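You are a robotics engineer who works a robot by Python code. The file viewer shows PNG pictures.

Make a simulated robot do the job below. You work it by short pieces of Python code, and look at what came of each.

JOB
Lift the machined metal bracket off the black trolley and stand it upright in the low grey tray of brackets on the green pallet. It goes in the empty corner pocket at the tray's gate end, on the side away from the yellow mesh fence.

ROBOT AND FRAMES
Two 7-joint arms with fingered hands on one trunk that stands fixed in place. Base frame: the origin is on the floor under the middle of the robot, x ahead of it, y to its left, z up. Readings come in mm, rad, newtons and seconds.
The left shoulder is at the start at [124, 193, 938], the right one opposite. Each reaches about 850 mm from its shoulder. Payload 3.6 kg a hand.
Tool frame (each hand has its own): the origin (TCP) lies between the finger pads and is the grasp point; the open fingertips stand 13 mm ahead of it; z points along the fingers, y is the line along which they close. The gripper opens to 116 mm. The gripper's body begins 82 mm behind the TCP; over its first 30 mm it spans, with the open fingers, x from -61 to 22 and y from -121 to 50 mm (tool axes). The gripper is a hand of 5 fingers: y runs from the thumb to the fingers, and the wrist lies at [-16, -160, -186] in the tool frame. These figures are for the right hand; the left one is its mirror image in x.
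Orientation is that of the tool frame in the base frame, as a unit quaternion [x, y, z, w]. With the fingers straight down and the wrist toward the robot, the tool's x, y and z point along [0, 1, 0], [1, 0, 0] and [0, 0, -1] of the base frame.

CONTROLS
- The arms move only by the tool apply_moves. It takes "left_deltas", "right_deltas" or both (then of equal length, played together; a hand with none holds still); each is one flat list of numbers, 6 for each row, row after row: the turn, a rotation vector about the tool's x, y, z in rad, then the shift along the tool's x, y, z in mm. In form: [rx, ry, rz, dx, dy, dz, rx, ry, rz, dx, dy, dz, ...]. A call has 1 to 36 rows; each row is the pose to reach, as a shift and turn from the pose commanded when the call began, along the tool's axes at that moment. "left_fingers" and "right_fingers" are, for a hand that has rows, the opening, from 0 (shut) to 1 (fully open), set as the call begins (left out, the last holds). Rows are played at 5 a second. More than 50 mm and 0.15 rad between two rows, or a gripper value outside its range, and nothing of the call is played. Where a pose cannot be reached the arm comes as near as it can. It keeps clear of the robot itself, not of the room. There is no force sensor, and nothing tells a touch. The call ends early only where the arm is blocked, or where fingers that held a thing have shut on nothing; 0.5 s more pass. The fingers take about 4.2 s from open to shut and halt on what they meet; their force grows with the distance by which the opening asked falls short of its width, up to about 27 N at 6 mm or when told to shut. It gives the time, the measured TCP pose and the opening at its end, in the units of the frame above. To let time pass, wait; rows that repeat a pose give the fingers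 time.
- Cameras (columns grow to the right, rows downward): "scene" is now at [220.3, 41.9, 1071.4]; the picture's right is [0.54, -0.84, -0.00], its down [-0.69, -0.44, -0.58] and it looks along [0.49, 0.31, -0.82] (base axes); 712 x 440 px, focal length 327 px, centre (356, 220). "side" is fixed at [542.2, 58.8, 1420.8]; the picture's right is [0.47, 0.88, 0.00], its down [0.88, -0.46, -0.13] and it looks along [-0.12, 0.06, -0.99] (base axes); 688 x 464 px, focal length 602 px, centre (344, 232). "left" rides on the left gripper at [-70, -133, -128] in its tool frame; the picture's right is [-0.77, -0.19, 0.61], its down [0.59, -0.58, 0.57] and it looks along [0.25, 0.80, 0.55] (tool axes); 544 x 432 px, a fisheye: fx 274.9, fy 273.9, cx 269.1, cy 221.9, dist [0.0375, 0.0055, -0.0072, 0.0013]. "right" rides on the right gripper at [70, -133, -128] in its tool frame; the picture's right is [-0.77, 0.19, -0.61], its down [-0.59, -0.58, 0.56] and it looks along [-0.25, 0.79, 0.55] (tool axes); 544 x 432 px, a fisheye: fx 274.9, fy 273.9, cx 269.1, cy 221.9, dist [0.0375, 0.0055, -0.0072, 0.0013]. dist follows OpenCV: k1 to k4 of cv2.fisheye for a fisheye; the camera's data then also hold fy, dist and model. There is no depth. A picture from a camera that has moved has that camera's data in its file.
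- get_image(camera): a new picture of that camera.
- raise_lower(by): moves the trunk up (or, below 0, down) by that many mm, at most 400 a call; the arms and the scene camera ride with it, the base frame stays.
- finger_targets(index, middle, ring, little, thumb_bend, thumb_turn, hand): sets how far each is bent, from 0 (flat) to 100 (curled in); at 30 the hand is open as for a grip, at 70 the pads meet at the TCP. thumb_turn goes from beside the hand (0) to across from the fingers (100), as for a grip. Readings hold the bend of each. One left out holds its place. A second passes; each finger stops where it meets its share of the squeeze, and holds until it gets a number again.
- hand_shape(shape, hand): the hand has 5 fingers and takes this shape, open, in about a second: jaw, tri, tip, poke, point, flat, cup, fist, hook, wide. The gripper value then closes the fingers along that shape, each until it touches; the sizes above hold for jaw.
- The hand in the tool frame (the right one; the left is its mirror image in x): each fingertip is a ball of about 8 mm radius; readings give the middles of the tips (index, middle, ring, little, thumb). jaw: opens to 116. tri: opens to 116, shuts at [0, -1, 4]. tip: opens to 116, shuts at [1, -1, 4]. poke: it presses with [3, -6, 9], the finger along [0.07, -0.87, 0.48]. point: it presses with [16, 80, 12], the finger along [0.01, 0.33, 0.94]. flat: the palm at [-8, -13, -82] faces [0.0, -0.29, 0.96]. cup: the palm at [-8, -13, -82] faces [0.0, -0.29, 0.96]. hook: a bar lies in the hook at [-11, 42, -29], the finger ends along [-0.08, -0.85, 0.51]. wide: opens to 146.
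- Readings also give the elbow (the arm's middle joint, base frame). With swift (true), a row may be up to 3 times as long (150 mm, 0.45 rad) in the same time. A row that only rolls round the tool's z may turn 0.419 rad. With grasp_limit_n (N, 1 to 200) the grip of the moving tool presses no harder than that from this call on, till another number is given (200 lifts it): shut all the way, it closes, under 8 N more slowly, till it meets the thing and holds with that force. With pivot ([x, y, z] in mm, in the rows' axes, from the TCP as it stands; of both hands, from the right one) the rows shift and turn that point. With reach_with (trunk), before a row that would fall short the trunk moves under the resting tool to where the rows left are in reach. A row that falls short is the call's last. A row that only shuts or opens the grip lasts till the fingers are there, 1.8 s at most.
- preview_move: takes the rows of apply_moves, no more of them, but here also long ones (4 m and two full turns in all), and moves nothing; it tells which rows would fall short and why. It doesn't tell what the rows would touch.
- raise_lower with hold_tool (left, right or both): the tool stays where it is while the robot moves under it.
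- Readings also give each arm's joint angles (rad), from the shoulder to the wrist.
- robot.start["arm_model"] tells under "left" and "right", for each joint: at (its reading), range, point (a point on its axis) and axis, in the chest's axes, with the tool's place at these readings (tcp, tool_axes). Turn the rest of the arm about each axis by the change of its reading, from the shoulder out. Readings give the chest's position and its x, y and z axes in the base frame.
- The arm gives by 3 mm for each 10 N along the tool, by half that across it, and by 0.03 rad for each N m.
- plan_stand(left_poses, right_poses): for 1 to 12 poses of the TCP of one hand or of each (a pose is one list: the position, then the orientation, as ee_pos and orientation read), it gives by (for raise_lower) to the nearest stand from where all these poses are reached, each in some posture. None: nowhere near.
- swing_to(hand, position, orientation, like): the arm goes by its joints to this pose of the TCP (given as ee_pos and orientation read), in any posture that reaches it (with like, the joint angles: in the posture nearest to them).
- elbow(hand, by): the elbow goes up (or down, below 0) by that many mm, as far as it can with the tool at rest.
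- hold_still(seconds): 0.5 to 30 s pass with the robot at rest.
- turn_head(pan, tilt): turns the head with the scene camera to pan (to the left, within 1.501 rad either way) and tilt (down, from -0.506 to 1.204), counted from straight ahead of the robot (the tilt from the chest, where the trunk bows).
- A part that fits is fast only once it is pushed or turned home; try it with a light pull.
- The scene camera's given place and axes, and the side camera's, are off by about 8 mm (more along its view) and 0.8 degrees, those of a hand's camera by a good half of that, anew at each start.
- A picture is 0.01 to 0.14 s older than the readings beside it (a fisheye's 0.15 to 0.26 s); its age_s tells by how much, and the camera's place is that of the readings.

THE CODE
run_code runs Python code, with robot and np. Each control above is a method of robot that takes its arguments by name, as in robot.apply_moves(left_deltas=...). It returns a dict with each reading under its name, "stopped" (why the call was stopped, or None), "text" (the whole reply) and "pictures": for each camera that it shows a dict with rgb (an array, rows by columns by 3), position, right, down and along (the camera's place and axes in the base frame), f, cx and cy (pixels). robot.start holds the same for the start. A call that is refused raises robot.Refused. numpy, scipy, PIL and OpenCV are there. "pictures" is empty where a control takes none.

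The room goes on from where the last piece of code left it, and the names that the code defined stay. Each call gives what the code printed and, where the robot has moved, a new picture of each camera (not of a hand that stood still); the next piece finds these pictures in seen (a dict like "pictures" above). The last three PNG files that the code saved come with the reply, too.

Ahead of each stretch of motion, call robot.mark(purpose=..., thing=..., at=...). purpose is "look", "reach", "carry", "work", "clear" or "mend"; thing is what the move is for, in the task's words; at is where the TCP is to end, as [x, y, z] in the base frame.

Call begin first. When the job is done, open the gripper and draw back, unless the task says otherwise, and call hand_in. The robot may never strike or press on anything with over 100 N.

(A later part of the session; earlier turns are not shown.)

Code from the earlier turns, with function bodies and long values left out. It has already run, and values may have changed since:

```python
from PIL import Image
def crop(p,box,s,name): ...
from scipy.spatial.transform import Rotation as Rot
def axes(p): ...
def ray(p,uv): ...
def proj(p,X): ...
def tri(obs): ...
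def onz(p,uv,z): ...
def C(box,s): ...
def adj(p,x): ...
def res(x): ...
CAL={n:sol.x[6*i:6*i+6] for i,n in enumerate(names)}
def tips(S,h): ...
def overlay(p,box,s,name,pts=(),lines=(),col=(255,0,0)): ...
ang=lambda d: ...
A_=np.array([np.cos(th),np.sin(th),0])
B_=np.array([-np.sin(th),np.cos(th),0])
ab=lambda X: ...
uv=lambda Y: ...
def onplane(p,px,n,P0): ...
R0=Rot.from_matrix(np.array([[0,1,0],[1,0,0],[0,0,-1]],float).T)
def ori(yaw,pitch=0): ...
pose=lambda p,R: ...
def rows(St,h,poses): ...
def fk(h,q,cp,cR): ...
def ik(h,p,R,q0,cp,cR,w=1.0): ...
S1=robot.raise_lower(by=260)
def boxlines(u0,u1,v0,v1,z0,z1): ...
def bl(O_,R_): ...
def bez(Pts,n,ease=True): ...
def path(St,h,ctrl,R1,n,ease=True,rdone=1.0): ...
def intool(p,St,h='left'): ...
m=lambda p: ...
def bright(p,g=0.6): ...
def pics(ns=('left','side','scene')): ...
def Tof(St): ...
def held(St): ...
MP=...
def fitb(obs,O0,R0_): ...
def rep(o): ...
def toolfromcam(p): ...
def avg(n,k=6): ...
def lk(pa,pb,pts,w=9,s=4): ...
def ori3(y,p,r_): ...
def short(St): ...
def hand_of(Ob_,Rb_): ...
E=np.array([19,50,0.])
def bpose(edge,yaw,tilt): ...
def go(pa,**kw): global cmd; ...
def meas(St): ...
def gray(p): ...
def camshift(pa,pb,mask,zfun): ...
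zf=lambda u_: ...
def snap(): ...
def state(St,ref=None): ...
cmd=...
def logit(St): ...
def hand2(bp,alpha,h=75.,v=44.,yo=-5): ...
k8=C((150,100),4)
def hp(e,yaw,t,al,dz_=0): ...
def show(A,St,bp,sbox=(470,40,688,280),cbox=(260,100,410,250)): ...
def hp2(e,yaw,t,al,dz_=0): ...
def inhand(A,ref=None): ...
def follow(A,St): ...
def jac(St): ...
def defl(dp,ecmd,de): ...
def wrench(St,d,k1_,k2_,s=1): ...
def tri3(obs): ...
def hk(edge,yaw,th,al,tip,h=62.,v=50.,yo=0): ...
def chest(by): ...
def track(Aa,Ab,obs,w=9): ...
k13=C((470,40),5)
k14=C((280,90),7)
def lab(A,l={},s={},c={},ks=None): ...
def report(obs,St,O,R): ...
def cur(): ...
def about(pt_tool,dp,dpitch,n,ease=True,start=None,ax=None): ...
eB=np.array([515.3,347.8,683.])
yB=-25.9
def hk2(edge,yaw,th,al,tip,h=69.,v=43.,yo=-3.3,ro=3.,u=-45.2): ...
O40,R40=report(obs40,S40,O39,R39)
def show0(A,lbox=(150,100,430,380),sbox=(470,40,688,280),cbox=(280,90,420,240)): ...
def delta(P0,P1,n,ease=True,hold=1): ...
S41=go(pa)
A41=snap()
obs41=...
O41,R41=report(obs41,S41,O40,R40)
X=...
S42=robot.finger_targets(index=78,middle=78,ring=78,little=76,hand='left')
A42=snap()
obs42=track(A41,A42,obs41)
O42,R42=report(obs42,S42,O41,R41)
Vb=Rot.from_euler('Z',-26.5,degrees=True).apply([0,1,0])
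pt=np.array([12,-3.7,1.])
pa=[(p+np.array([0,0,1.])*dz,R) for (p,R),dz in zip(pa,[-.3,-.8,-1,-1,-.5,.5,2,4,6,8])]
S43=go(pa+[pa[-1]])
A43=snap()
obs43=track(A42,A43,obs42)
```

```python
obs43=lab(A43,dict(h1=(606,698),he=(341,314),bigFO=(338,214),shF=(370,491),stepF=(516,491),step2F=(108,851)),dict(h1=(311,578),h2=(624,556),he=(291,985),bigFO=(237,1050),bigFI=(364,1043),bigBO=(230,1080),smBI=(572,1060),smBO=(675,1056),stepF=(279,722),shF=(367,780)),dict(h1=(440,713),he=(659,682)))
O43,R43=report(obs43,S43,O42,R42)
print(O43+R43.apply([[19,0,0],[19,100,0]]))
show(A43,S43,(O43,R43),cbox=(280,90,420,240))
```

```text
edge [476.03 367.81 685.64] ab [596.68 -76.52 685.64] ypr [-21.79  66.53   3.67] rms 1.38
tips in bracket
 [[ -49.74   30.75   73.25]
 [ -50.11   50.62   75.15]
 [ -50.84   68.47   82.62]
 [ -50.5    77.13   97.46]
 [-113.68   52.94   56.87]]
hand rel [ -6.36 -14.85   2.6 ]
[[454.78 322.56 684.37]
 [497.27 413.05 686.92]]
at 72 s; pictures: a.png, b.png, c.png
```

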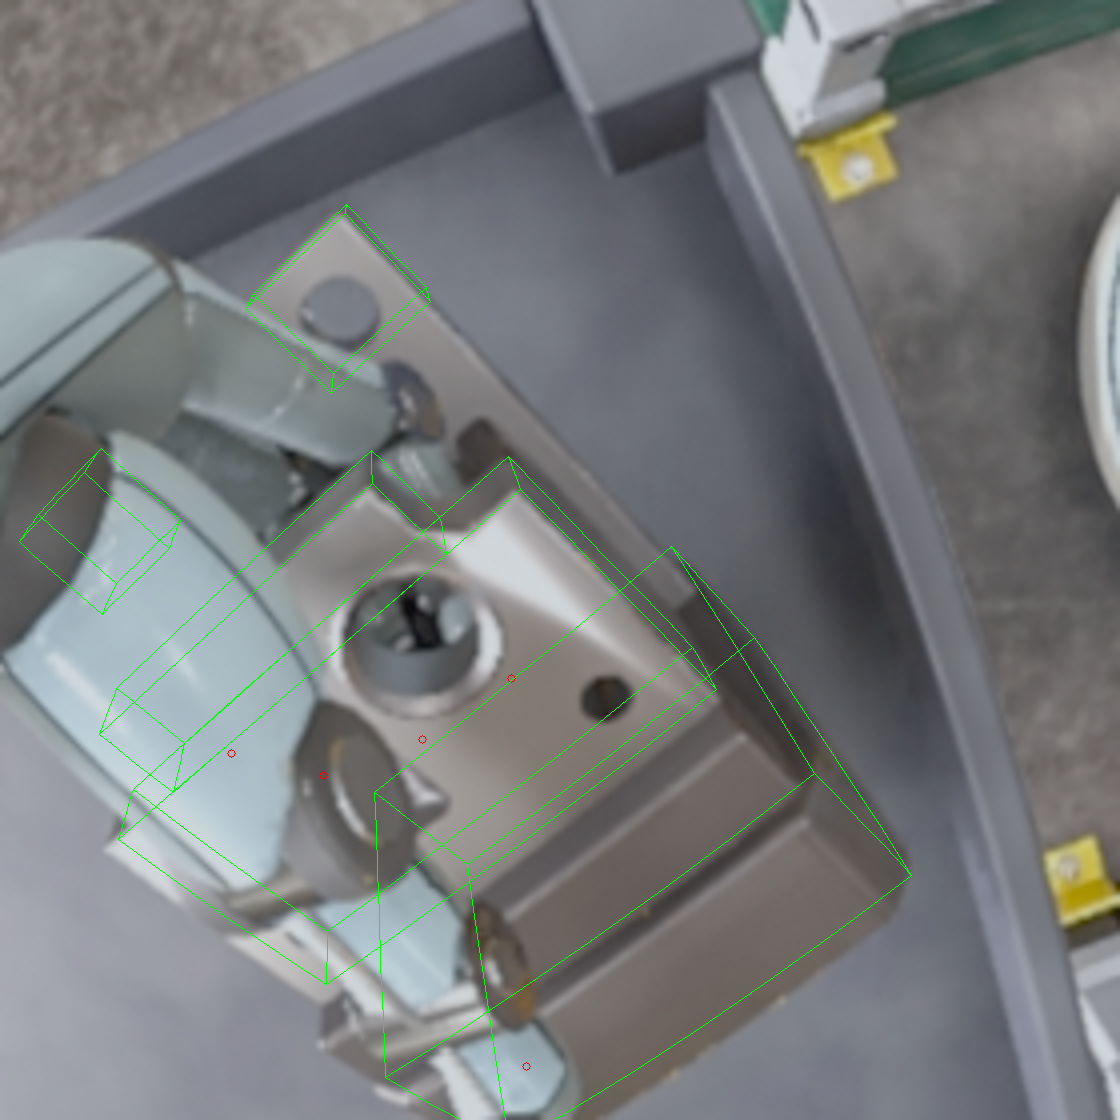

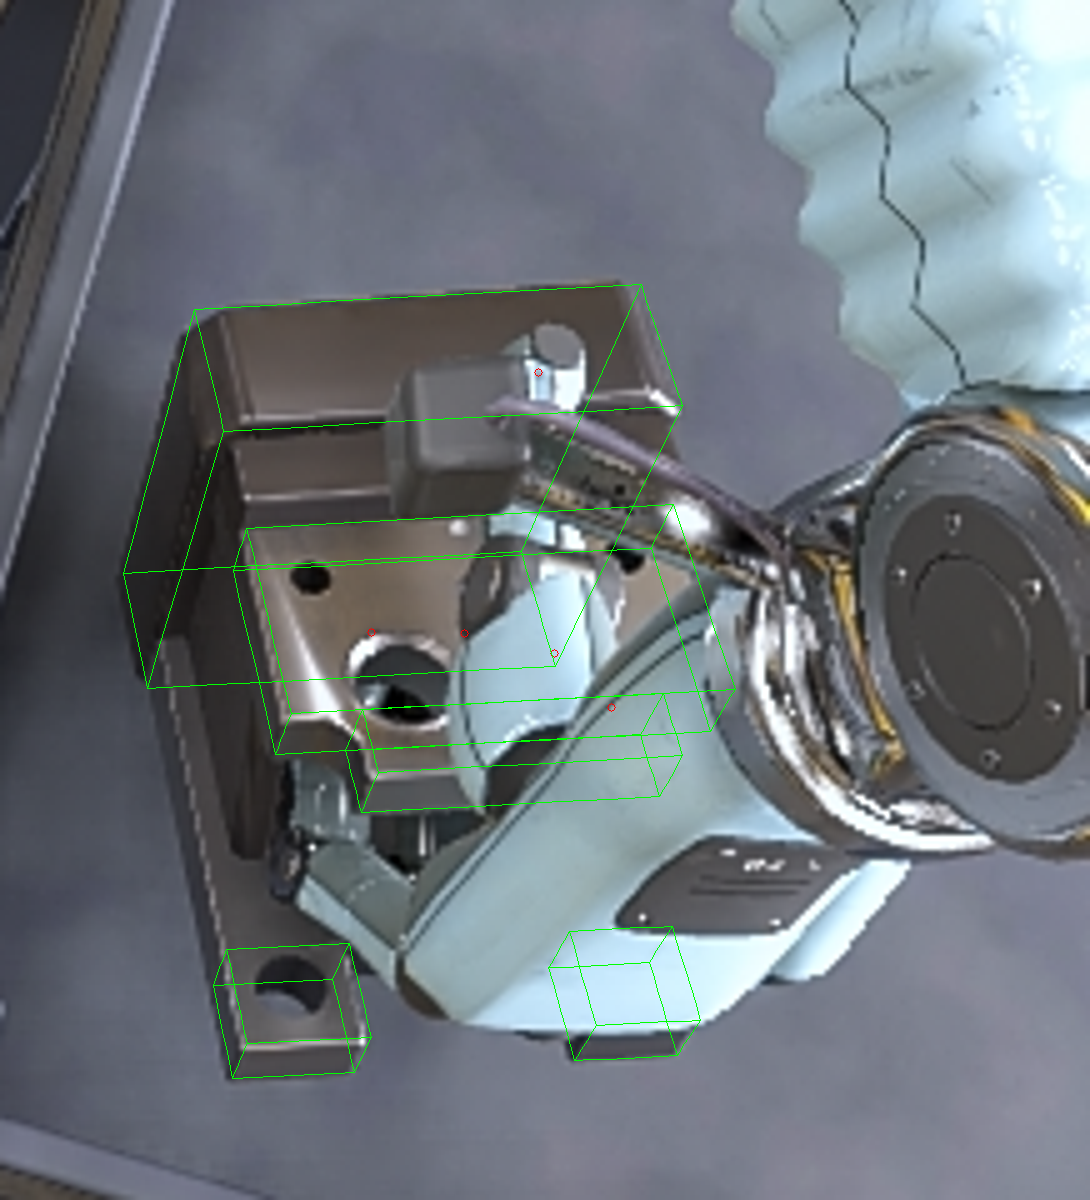

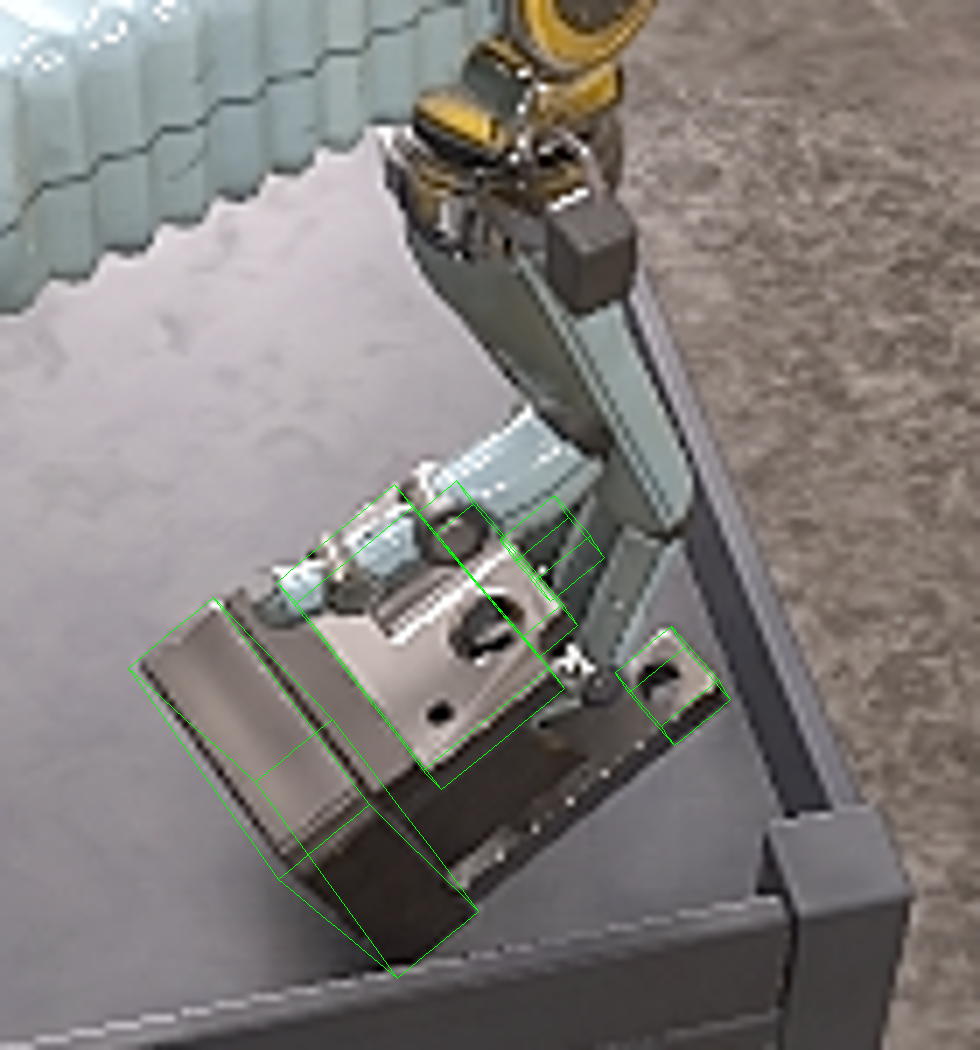

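```python
def camtool(A):
    raw=robot.start['pictures']['left'];q=adj(intool(raw,robot.start),CAL['left']);q['rgb']=A['left']['rgb'];return q
labs={39:dict(h1=(560,657),he=(281,267),bigFO=(277,172),stepF=(474,483),step2F=(100,820)),
40:dict(h1=(563,672),he=(284,284),bigFO=(278,188),stepF=(471,492),shF=(322,494),step2F=(93,835)),
41:dict(h1=(555,679),he=(297,293),bigFO=(290,198),shF=(305,482),stepF=(452,480),step2F=(80,828)),
42:dict(h1=(557,699),he=(316,303),bigFO=(310,206),shF=(306,478),stepF=(455,483),step2F=(63,833)),
43:dict(h1=(606,698),he=(341,314),bigFO=(338,214),shF=(370,491),stepF=(516,491),step2F=(108,851))}
def inh(d,St,O0=None,R0_=None,k=None,pr=True):
    k=k or k8;ct=camtool(A43);p,R=np.array(S43['left_ee_pos']),Rot.from_quat(S43['left_orientation'])
    O,Rr,e=fitb([(ct,n,k(*px)) for n,px in d.items()],R.inv().apply(O43-p),R.inv()*R43)
    p,R=np.array(St['left_ee_pos']),Rot.from_quat(St['left_orientation']);Ow,Rw=p+R.apply(O),R*Rr
    if pr:
        print('rms',round(e,2),'TCP in br',Rr.inv().apply(-O),'rel',(Rr.inv()*R0.inv()).as_euler('ZYX',degrees=True),'edge',Ow+Rw.apply(E),Rw.as_euler('ZXY',degrees=True))
        print('  tips',Rr.inv().apply(np.array(St['left_fingertips'])-O).round(1).tolist())
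    return O,Rr
for i,d in labs.items(): print(i,end=' ');inh(d,globals()['S%d'%i])
```

```text
39 rms 0.27 TCP in br [-60.01  35.37  71.52] rel [-3.43 -5.12  3.46] edge [515.52 348.48 685.58] [-25.31  -0.4   43.87]
  tips [[-43.7, 27.4, 66.0], [-43.0, 42.9, 66.8], [-43.4, 61.4, 74.2], [-44.3, 76.1, 91.2], [-120.4, 46.5, 61.5]]
40 rms 0.33 TCP in br [-55.91  34.56  71.51] rel [-4.51 -7.48  3.6 ] edge [513.46 349.72 685.94] [-24.56  -0.47  45.05]
  tips [[-46.2, 27.0, 66.0], [-46.8, 44.5, 66.9], [-48.1, 61.8, 75.6], [-46.9, 74.9, 91.7], [-116.5, 46.8, 59.8]]
41 rms 0.53 TCP in br [-51.92  34.46  69.68] rel [ -4.2  -13.23   4.51] edge [513.33 349.64 685.43] [-24.52  -1.02  53.31]
  tips [[-45.3, 27.1, 65.5], [-45.4, 43.9, 67.3], [-48.2, 61.1, 75.5], [-46.5, 74.1, 92.1], [-116.5, 47.4, 52.4]]
42 rms 0.63 TCP in br [-44.54  34.7   69.4 ] rel [ -4.18 -17.4    3.31] edge [500.4  352.39 685.38] [-25.81  -0.54  57.73]
  tips [[-46.6, 29.0, 67.7], [-47.1, 46.9, 68.0], [-47.9, 62.3, 75.6], [-46.9, 75.2, 90.4], [-108.1, 46.4, 46.7]]
43 rms 0.55 TCP in br [-46.74  38.39  76.02] rel [ -6.64 -14.91   2.52] edge [475.84 368.68 688.8 ] [-25.12   1.76  66.63]
  tips [[-46.8, 30.4, 72.5], [-47.1, 50.3, 74.3], [-47.7, 68.1, 81.8], [-47.4, 76.8, 96.6], [-110.6, 52.9, 56.0]]
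at 72 s; pictures: none, as the robot has not moved
```

```python
Vb=Rot.from_euler('Z',-25.5,degrees=True).apply([0,1,0]);Fb=np.cross(Vb,[0,0,1.])
pa=about(np.array([12,-2,1.7]),np.zeros(3),6,8)
pa=[(p+np.array([0,0,1.])*dz,R) for (p,R),dz in zip(pa,[-.2,-.5,-.8,-.8,0,1.5,3.5,6])]
pa+=[(pa[-1][0]+[0,0,d],pa[-1][1]) for d in (3,6,8,8)]
print(robot.preview_move(left_deltas=rows(cmd,'left',pa))['text'][:400])
print(ik('left',*pa[-1],np.array(S43['left_joint angles']),*chest(0)))
```

```text
every row is in reach
left fingertips at the last pose, as now bent (base frame): [[505.0, 328.0, 803.0], [514.0, 345.0, 804.0], [529.0, 357.0, 808.0], [545.0, 361.0, 812.0], [482.0, 361.0, 860.0]]
(array([ 0.96,  0.74, -0.71,  0.89,  1.06, -1.64, -0.34]), np.float64(0.0022534416474622176))
at 72 s; pictures: scene, side
```

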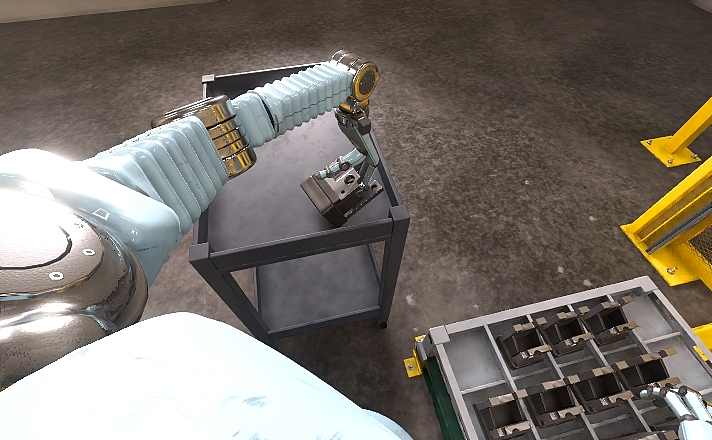

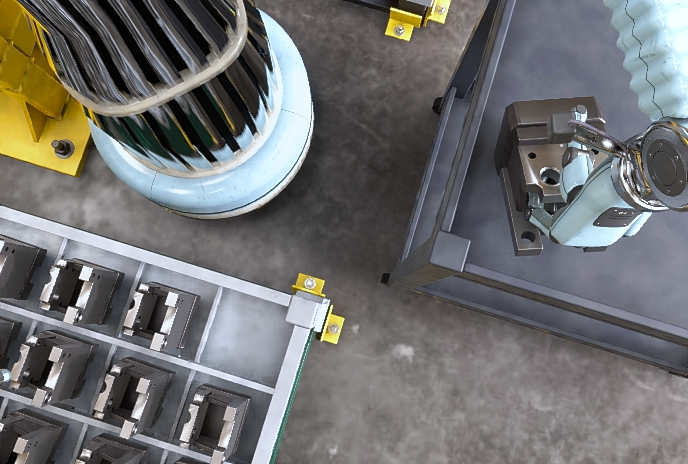

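```python
robot.mark(purpose='carry',thing='machined metal bracket',at=[float(x) for x in pa[-1][0]])
S44=go(pa);meas(S44);A44=snap()
def relab(Aa,Ab,d):
    ks=list(d);pts=np.array([k8(*d[k]) for k in ks],np.float32);dd=lk(Aa['left'],Ab['left'],pts,11)
    return {k:tuple(np.array(d[k])+4*x) for k,x in zip(ks,dd)}
labs[44]=relab(A43,A44,labs[43]);print({k:np.round(v) for k,v in labs[44].items()});inh(labs[44],S44);show0(A44)
```

```text
{'time': 74.6, 'stopped': None, 'left_ee_pos': [509.1, 336.3, 791.5], 'left_gripper_width': 57.4, 'left_shape': 'fingers', 'left_bend': [72.0, 73.0, 74.0, 74.0, 37.0, 100.0]} [-34.41  56.95  -5.9 ]
[[-9.5, 3.0, 3.8], [10.8, -0.4, 2.7], [28.7, -1.9, -5.9], [39.0, -0.8, -19.5], [6.9, -68.1, 2.9]]
cmd [512.15 334.59 803.95] [-33.34  58.05  -4.03]
measured [509.7  336.33 791.6 ] [-34.42  56.94  -5.86] give [ -2.46   1.75 -12.34] [-1.08 -1.11 -1.83]
{'h1': array([621., 691.]), 'he': array([361., 401.]), 'bigFO': array([342., 210.]), 'shF': array([398., 489.]), 'stepF': array([544., 487.]), 'step2F': array([122., 851.])}
rms 5.09 TCP in br [-49.37  38.    80.57] rel [-12.66 -18.33   1.55] edge [464.29 383.89 707.61] [-24.97   8.2   75.38]
  tips [[-47.4, 27.9, 77.7], [-46.6, 48.5, 78.2], [-46.9, 66.7, 86.3], [-48.0, 77.1, 99.8], [-110.1, 58.8, 56.6]]
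at 75 s; pictures: scene, left, side, a.png, b.png, c.png
```

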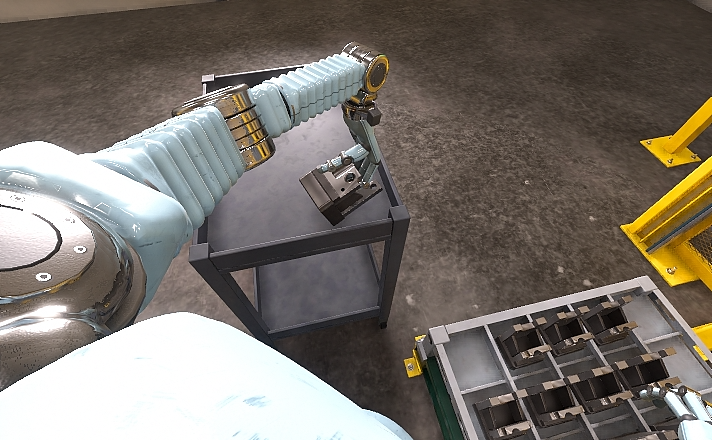

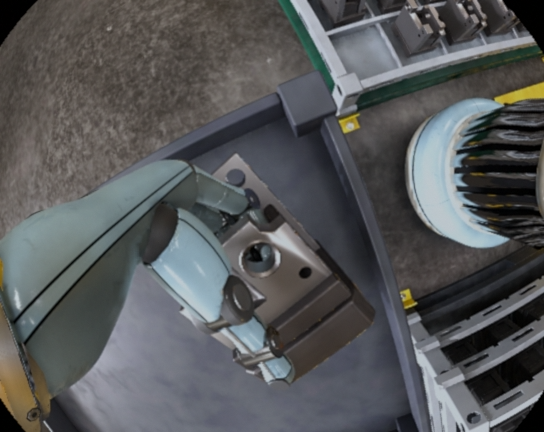

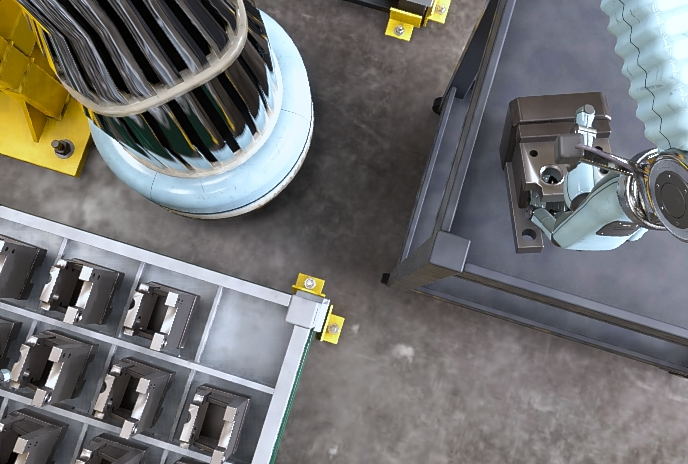

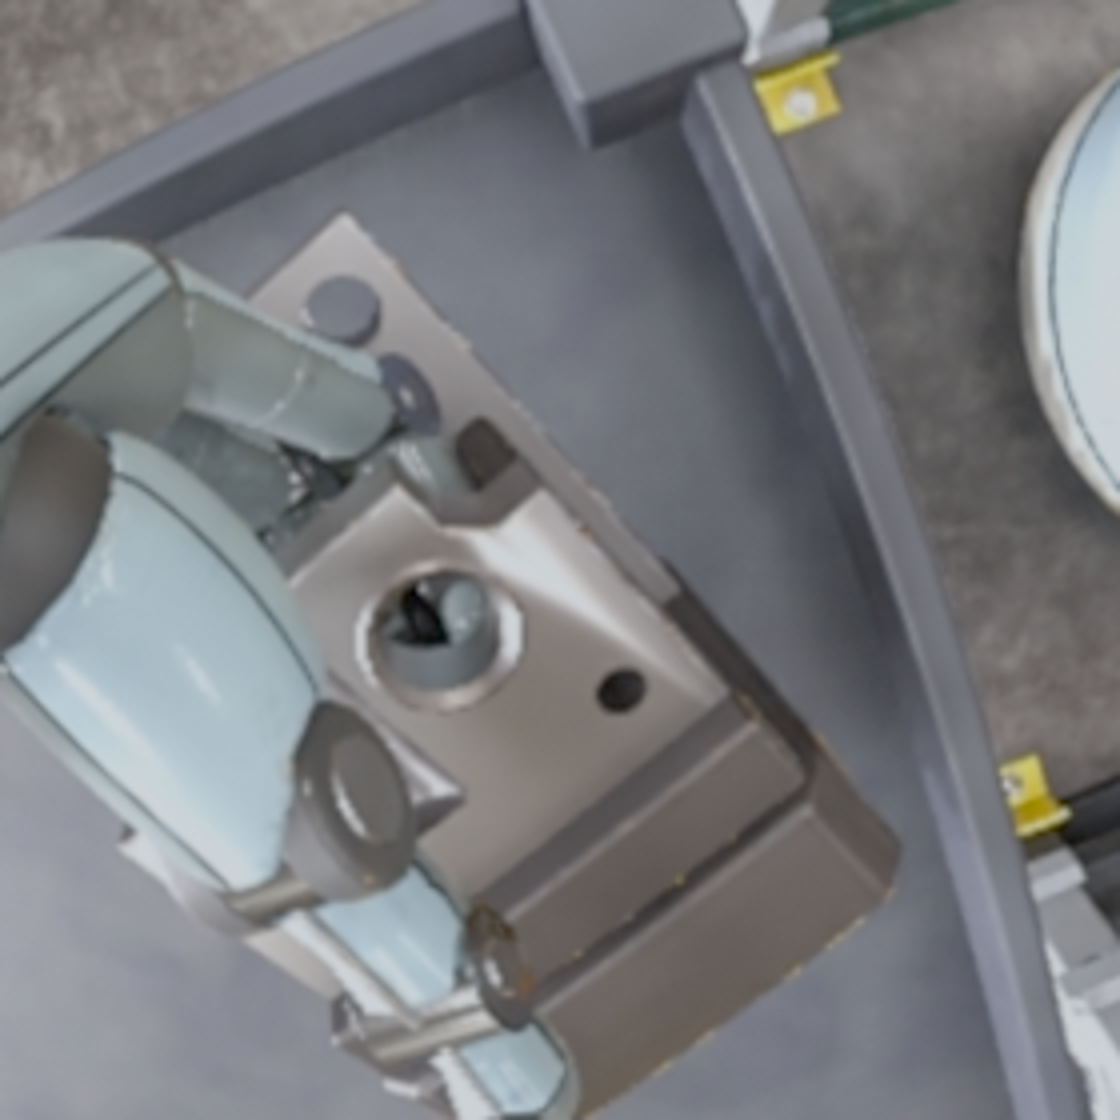

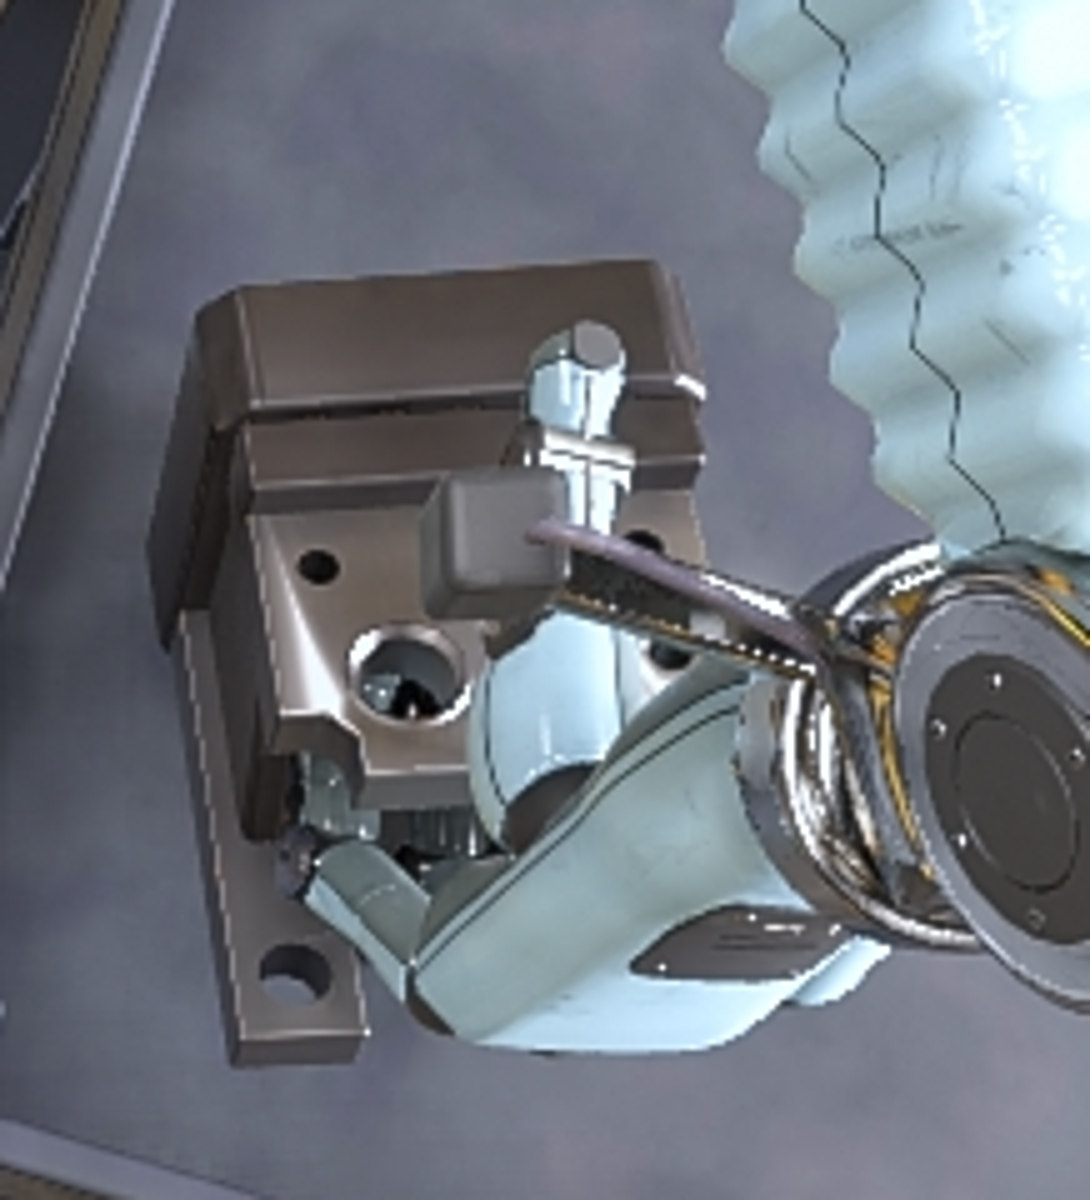

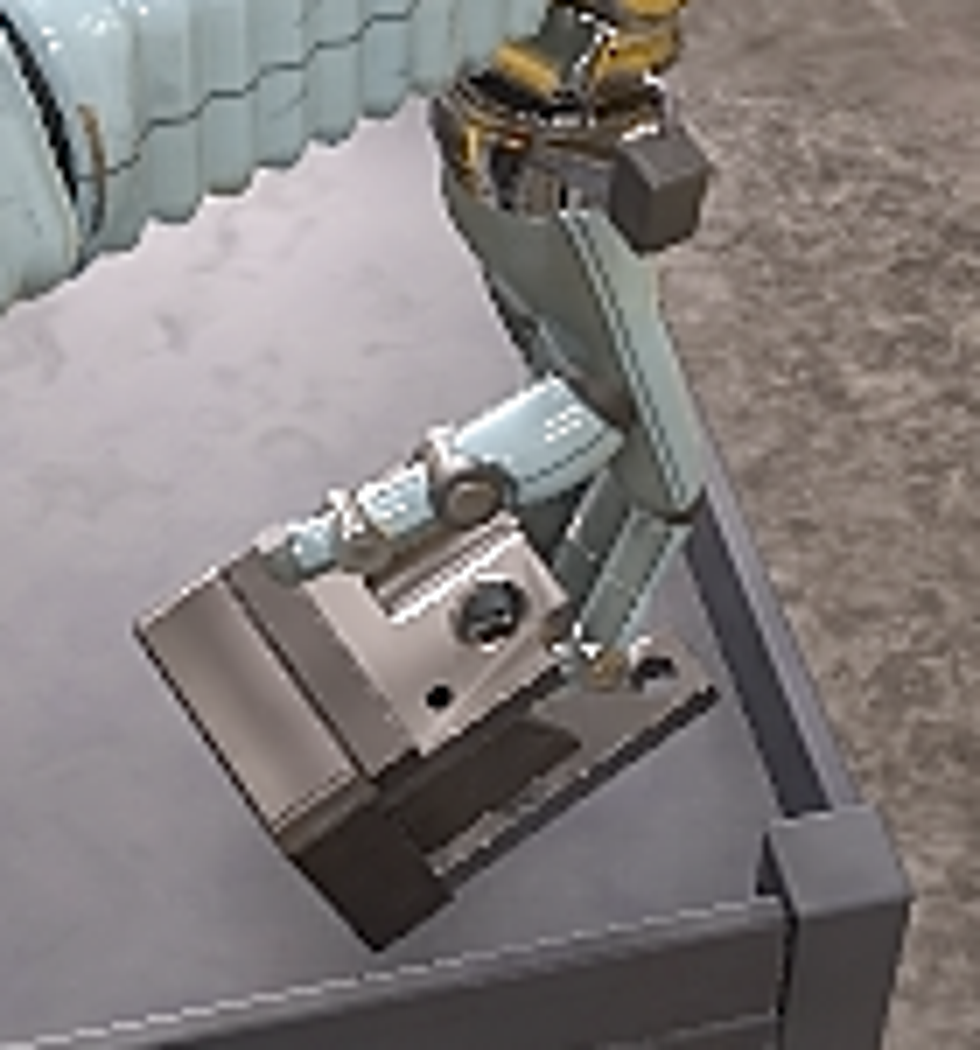

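```python
labs[44]['he']=(343,312);inh(labs[44],S44)
S45=robot.hold_still(seconds=2);short(S45);A45=snap()
labs[45]=relab(A44,A45,labs[44]);print({k:np.round(np.array(v)-labs[44][k],1) for k,v in labs[45].items()});inh(labs[45],S45)
obs45=lab(A45,labs[45],dict(h1=(318,567),h2=(641,549),h3=(672,650),he=(296,973),bigFO=(241,1038),bigFI=(368,1032),bigBO=(235,1066),stepF=(279,716),shF=(367,773)),dict(h1=(439,696),he=(653,670)))
O45,R45=report(obs45,S45,O43,R43)
X,e=tri3([(A45['left'],k8(408,396)),(A45['side'],k13(296,858)),(A45['scene'],k14(605,668))]);print('PIP',R45.inv().apply(X-O45),e)
```

```text
rms 0.58 TCP in br [-48.92  39.77  77.58] rel [ -8.62 -12.36   0.8 ] edge [472.6  373.01 701.75] [-25.76   4.42  69.47]
  tips [[-46.6, 29.9, 74.4], [-47.1, 50.5, 75.0], [-47.8, 68.5, 83.3], [-48.1, 78.8, 97.0], [-113.1, 56.5, 60.3]]
{'time': 76.6, 'stopped': None, 'left_ee_pos': [508.9, 336.5, 791.3], 'left_gripper_width': 57.4, 'left_shape': 'fingers', 'left_bend': [72.0, 73.0, 74.0, 74.0, 37.0, 100.0]} [-34.41  56.95  -5.9 ]
[[-9.5, 3.0, 3.8], [10.8, -0.4, 2.7], [28.7, -1.9, -5.9], [39.0, -0.8, -19.5], [6.9, -68.1, 2.9]]
{'h1': array([ 0.1, -0.1]), 'he': array([-2.3,  0.4]), 'bigFO': array([-0.4,  0.7]), 'shF': array([0.5, 0.2]), 'stepF': array([0.8, 0.6]), 'step2F': array([0.6, 0.2])}
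rms 0.51 TCP in br [-49.24  39.64  77.7 ] rel [ -8.83 -12.11   0.67] edge [473.04 373.55 701.06] [-25.76   4.68  69.2 ]
  tips [[-47.0, 29.7, 74.5], [-47.4, 50.3, 75.1], [-48.0, 68.4, 83.4], [-48.2, 78.7, 97.0], [-113.4, 56.6, 60.6]]
edge [473.85 372.31 699.89] ab [598.33 -71.79 699.89] ypr [-13.97  68.95  12.63] rms 0.89
tips in bracket
 [[ -48.69   30.32   73.45]
 [ -49.2    50.92   74.05]
 [ -49.83   69.     82.36]
 [ -50.14   79.29   96.01]
 [-115.12   57.03   59.36]]
hand rel [ -8.68 -12.32   0.75]
PIP [-24.36  12.91 117.76] 0.9333356296302399
at 77 s; pictures: scene, side
```

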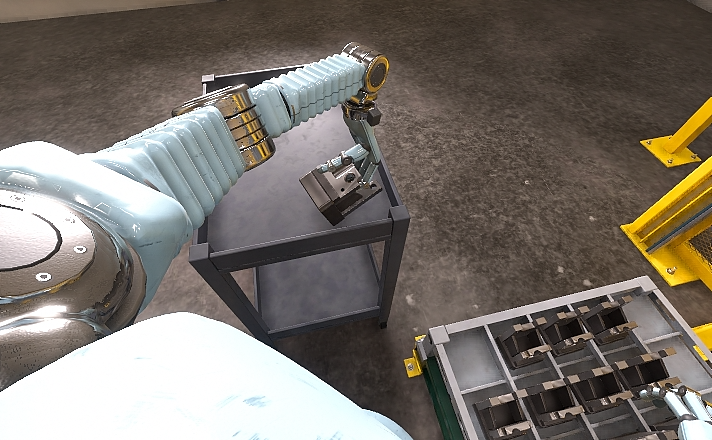

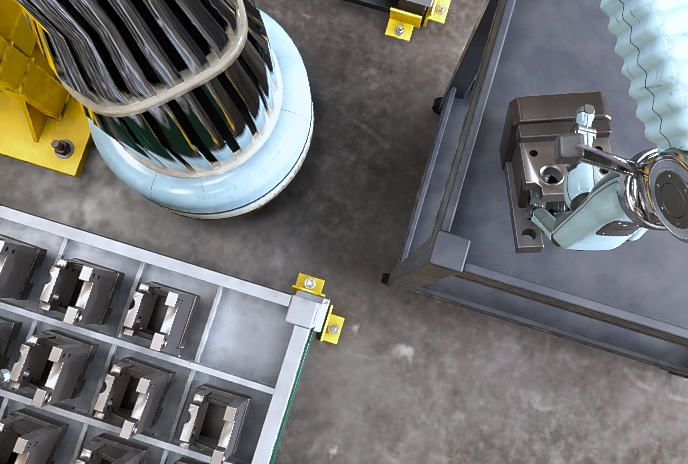

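```python
S46=robot.finger_targets(thumb_bend=61,hand='left');short(S46)
S46=robot.hold_still(seconds=0.6);short(S46);meas(S46);A46=snap();show0(A46)
```

```text
{'time': 77.9, 'stopped': None, 'left_ee_pos': [509.0, 336.5, 791.3], 'left_gripper_width': 31.9, 'left_shape': 'fingers', 'left_bend': [72.0, 73.0, 74.0, 74.0, 37.0, 100.0]} [-34.41  56.95  -5.9 ]
[[-9.5, 3.0, 3.8], [10.8, -0.4, 2.7], [28.7, -1.9, -5.9], [39.0, -0.8, -19.5], [5.1, -43.4, 6.8]]
{'time': 78.5, 'stopped': None, 'left_ee_pos': [508.9, 336.5, 791.3], 'left_gripper_width': 18.7, 'left_shape': 'fingers', 'left_bend': [71.0, 72.0, 74.0, 74.0, 53.0, 100.0]} [-34.4   56.85  -5.77]
[[-8.7, 3.4, 3.9], [11.2, 1.6, 3.7], [29.1, -1.3, -4.6], [39.5, 0.2, -19.1], [2.3, -28.4, 5.8]]
measured [509.5  336.64 791.41] [-34.44  56.94  -5.85] give [ -2.65   2.05 -12.54] [-1.11 -1.11 -1.82]
at 78 s; pictures: scene, left, side, a.png, b.png, c.png
```

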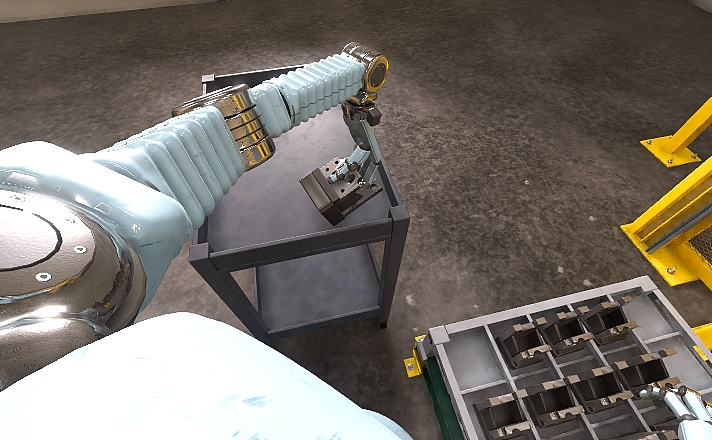

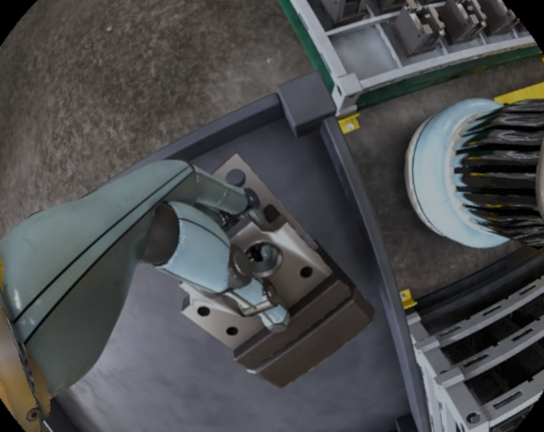

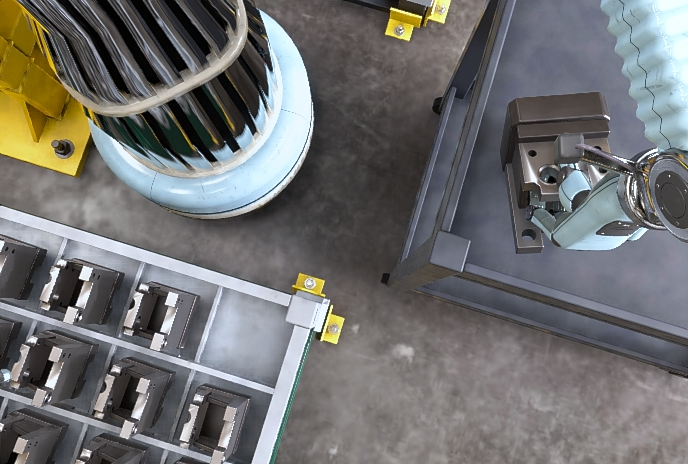

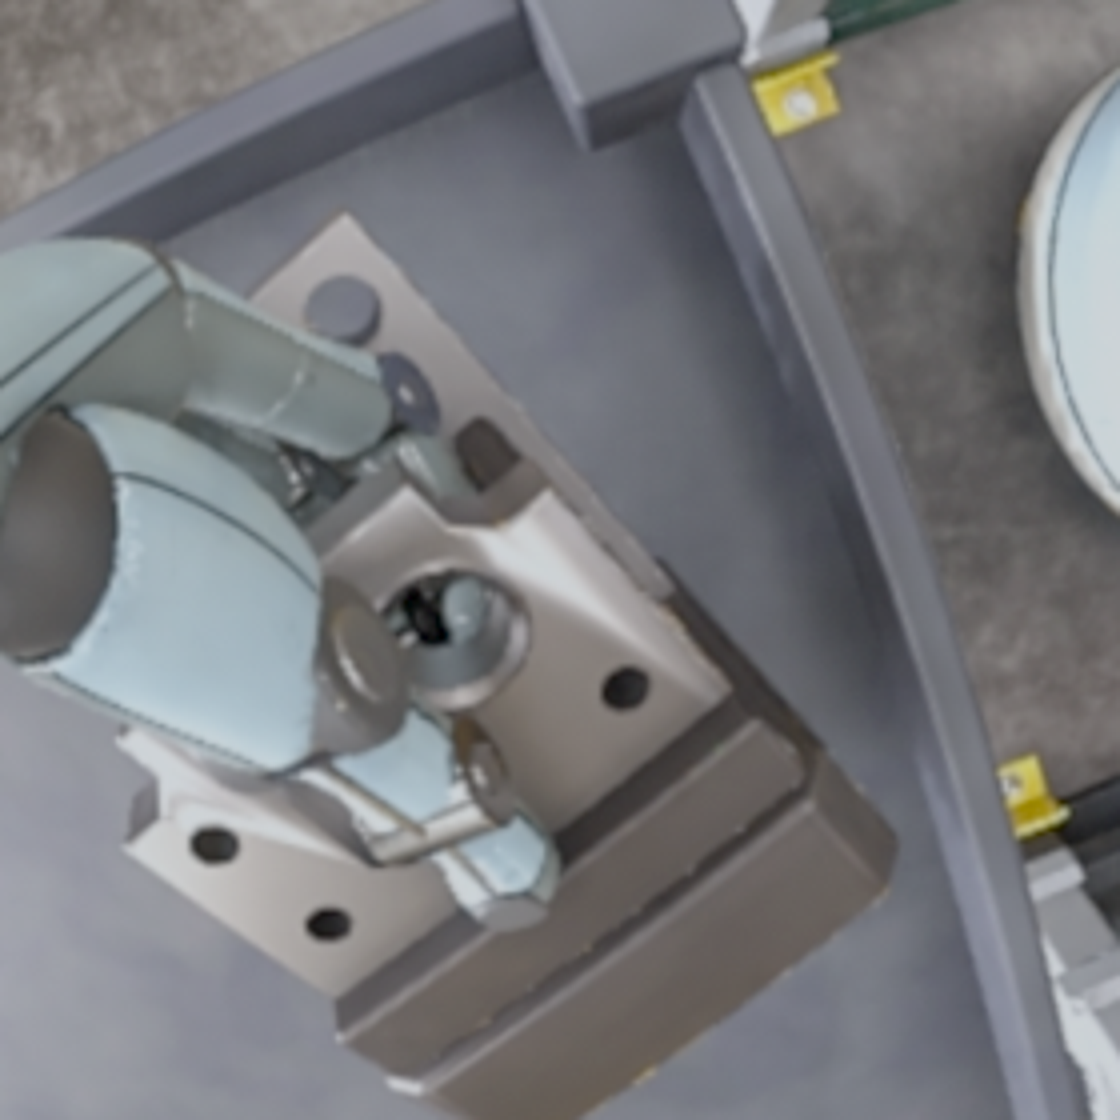

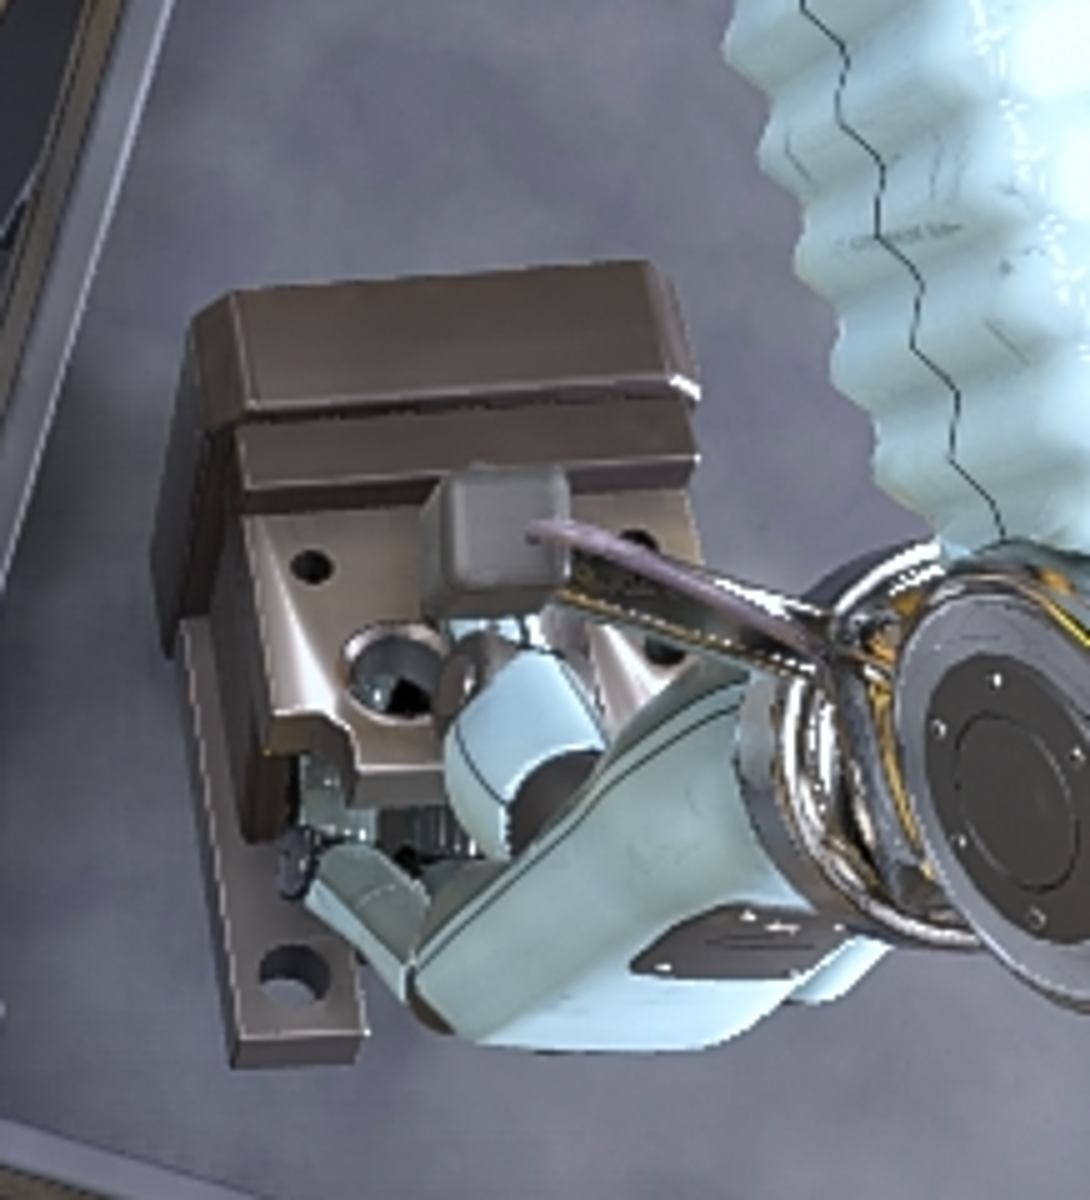

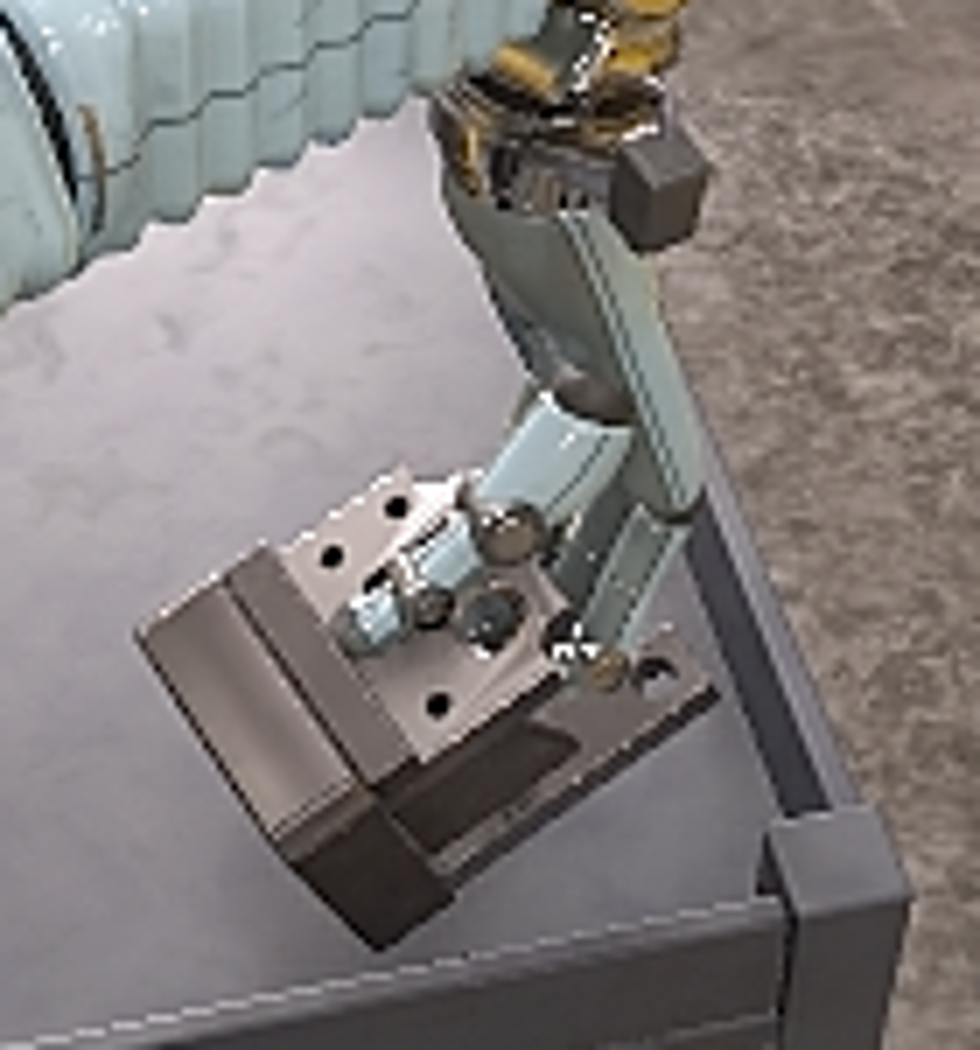

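```python
labs[46]=dict(h1=(626,688),he=(343,312),bigFO=(344,212),shF=(408,489),stepF=(551,489),step2F=(124,848),h2=(328,923),h3=(214,845))
Oh,Rh=inh(labs[46],S46)
print('first raise',S1['time'],S1['left_ee_pos'])
def heldat(p,R): return p+R.apply(Oh),R*Rh
pm,Rm=np.array(S46['left_ee_pos']),Rot.from_quat(S46['left_orientation'])
pc,Rc=cur();gp=pm-pc;gR=Rm*Rc.inv()
def handfor(edge,yaw,th):
    O,R=bpose(np.array(edge,float),yaw,th);Rt_=R*Rh.inv();return O-Rt_.apply(Oh),Rt_
def AB(a,b,z): return a*A_+b*B_+np.array([0,0,z])
pE,RE=handfor(AB(262,-443,770),45,68.5);print(pE,(RE*R0.inv()).as_euler('ZYX',degrees=True))
pE=pE+[0,0,12.5]
n=36
ctrl=[pc,pc+[0,0,130],pc+[0,0,165],pc+[5,-150,130],pE+[0,110,30],pE]
pts,kk=bez(ctrl,n,False)
t=np.arange(1,n+1)/n; s=0.1*t+0.9*(3*t*t-2*t**3)
P_,_=bez(ctrl,400,False);P_=np.vstack([pc,P_]);pts=np.stack([np.interp(s,np.linspace(0,1,401),P_[:,j]) for j in range(3)],1)
Rtilt=Rot.from_euler('Z',-70.8,degrees=True)*RE*Rc.inv()
sr=np.clip((t-0.22)/0.78,0,1);sr=3*sr**2-2*sr**3
pa=[(p,Rot.from_euler('Z',70.8*k,degrees=True)*Rot.from_rotvec(Rtilt.as_rotvec()*k2)*Rc) for p,k,k2 in zip(pts,sr,s)]
print('tilt corr',np.degrees(Rtilt.as_rotvec()))
q=np.array(S46['left_joint angles']);CP=np.array([(19,0,0),(19,100,0),(16,0,147.5),(16,100,147.5),(-76,0,0),(-76,100,0)],float)
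for i,(p,R) in enumerate(pa):
    q,e=ik('left',p,R,q,*chest(0));O,Rr=heldat(p+gp,R);W_=O+Rr.apply(CP);w=np.array([ab(x) for x in W_])
    if i%2: print(i,p,'zmin',W_[:,2].min().round(),'amin',w[:,0].min().round(),'bmin',w[:,1].min().round(),q,round(e,1))
pr0,Rr0=np.array(S46['right_ee_pos']),Rot.from_quat(S46['right_orientation'])
par=[(pr0+(np.array([410,-460,900.])-pr0)*k,Rr0) for k in s]
qr=np.array(S46['right_joint angles'])
for p,R in par[5::6]:
    qr,e=ik('right',p,R,qr,*chest(0));print(p,qr,fk('right',qr,*chest(0))[2][3])
print(robot.preview_move(left_deltas=rows(cmd,'left',pa),right_deltas=rows(S46,'right',par))['text'][:600])
Image.fromarray(robot.get_image(camera='right')['pictures']['right']['rgb']).resize((1088,864)).save('r.png')
```

```text
rms 0.64 TCP in br [-50.5   39.66  78.31] rel [ -9.28 -11.5   -0.34] edge [475.32 374.99 699.32] [-26.43   5.67  68.38]
  tips [[-47.9, 30.4, 75.2], [-46.4, 50.3, 74.9], [-47.9, 68.8, 82.4], [-47.6, 79.3, 96.8], [-76.5, 46.2, 67.0]]
first raise 3.7 [419.4, 106.3, 806.4]
[ 539.33 -101.79  863.37] [ 28.68  55.77 -15.82]
tilt corr [-6.47  2.14  1.1 ]
1 [512.15 334.59 811.31] zmin 702.0 amin 535.0 bmin -217.0 [ 0.96  0.75 -0.7   0.9   1.07 -1.66 -0.33] 0.0
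3 [512.16 334.51 826.7 ] zmin 718.0 amin 535.0 bmin -217.0 [ 0.97  0.77 -0.69  0.94  1.08 -1.69 -0.32] 0.0
5 [512.18 333.92 849.11] zmin 740.0 amin 535.0 bmin -217.0 [ 0.98  0.8  -0.68  0.99  1.1  -1.74 -0.3 ] 0.0
7 [512.3  330.93 877.37] zmin 768.0 amin 532.0 bmin -220.0 [ 1.01  0.83 -0.66  1.03  1.12 -1.8  -0.27] 0.0
9 [512.88 318.97 908.32] zmin 800.0 amin 523.0 bmin -229.0 [ 1.04  0.84 -0.64  1.08  1.15 -1.87 -0.22] 0.0
11 [514.56 288.66 929.14] zmin 821.0 amin 499.0 bmin -252.0 [ 1.07  0.82 -0.62  1.12  1.17 -1.92 -0.1 ] 0.0
13 [517.07 248.8  934.95] zmin 827.0 amin 468.0 bmin -281.0 [ 1.09  0.76 -0.61  1.14  1.17 -1.95  0.05] 0.0
15 [519.98 206.45 933.53] zmin 825.0 amin 435.0 bmin -312.0 [ 1.11  0.69 -0.6   1.14  1.17 -1.95  0.21] 0.0
17 [523.1  163.34 928.77] zmin 821.0 amin 402.0 bmin -343.0 [ 1.11  0.62 -0.59  1.14  1.16 -1.93  0.38] 0.0
19 [526.31 120.44 922.31] zmin 815.0 amin 369.0 bmin -371.0 [ 1.11  0.55 -0.58  1.14  1.14 -1.91  0.56] 0.0
21 [529.46  78.7  915.04] zmin 808.0 amin 339.0 bmin -398.0 [ 1.11  0.48 -0.58  1.14  1.11 -1.88  0.73] 0.0
23 [532.37  39.02 907.51] zmin 800.0 amin 312.0 bmin -421.0 [ 1.11  0.42 -0.57  1.14  1.07 -1.84  0.9 ] 0.0
25 [534.9    2.38 900.1 ] zmin 793.0 amin 288.0 bmin -441.0 [ 1.11  0.35 -0.57  1.13  1.03 -1.8   1.06] 0.0
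27 [536.9  -30.28 893.12] zmin 787.0 amin 268.0 bmin -457.0 [ 1.1   0.29 -0.57  1.13  0.99 -1.76  1.21] 0.0
29 [538.27 -57.99 886.85] zmin 781.0 amin 252.0 bmin -470.0 [ 1.1   0.24 -0.58  1.12  0.95 -1.73  1.33] 0.0
31 [539.02 -79.77 881.59] zmin 775.0 amin 239.0 bmin -479.0 [ 1.1   0.2  -0.58  1.11  0.91 -1.7   1.43] 0.0
33 [539.29 -94.68 877.77] zmin 772.0 amin 231.0 bmin -486.0 [ 1.1   0.17 -0.59  1.1   0.89 -1.68  1.49] 0.0
35 [ 539.33 -101.79  875.87] zmin 770.0 amin 226.0 bmin -489.0 [ 1.1   0.15 -0.59  1.09  0.88 -1.67  1.52] 0.0
[ 361.32 -329.56  753.06] [-0.45  0.64  0.03  2.1   0.42 -0.69  0.25] [ -83.62 -372.82  981.59]
[ 371.06 -355.65  782.45] [-0.45  0.75  0.1   2.12  0.54 -0.71  0.26] [ -75.03 -399.74 1001.59]
[ 383.45 -388.85  819.85] [-0.45  0.88  0.2   2.11  0.7  -0.73  0.25] [ -63.7  -429.97 1031.13]
[ 395.84 -422.05  857.25] [-0.46  1.    0.29  2.07  0.88 -0.73  0.22] [ -52.43 -454.06 1062.63]
[ 405.57 -448.14  886.64] [-0.46  1.09  0.37  2.02  1.03 -0.74  0.16] [ -43.46 -468.21 1086.07]
[ 410. -460.  900.] [-0.46  1.12  0.4   1.99  1.09 -0.74  0.13] [ -39.19 -473.5  1096.11]
every row is in reach
left fingertips at the last pose, as now bent (base frame): [[545.0, -111.0, 872.0], [531.0, -97.0, 871.0], [523.0, -78.0, 875.0], [525.0, -62.0, 880.0], [521.0, -112.0, 895.0]]
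right fingertips at the last pose, as now bent (base frame): [[474.0, -452.0, 895.0], [474.0, -471.0, 895.0], [474.0, -489.0, 900.0], [474.0, -505.0, 920.0], [341.0, -461.0, 896.0]]
at 78 s; pictures: scene, side, r.png
```

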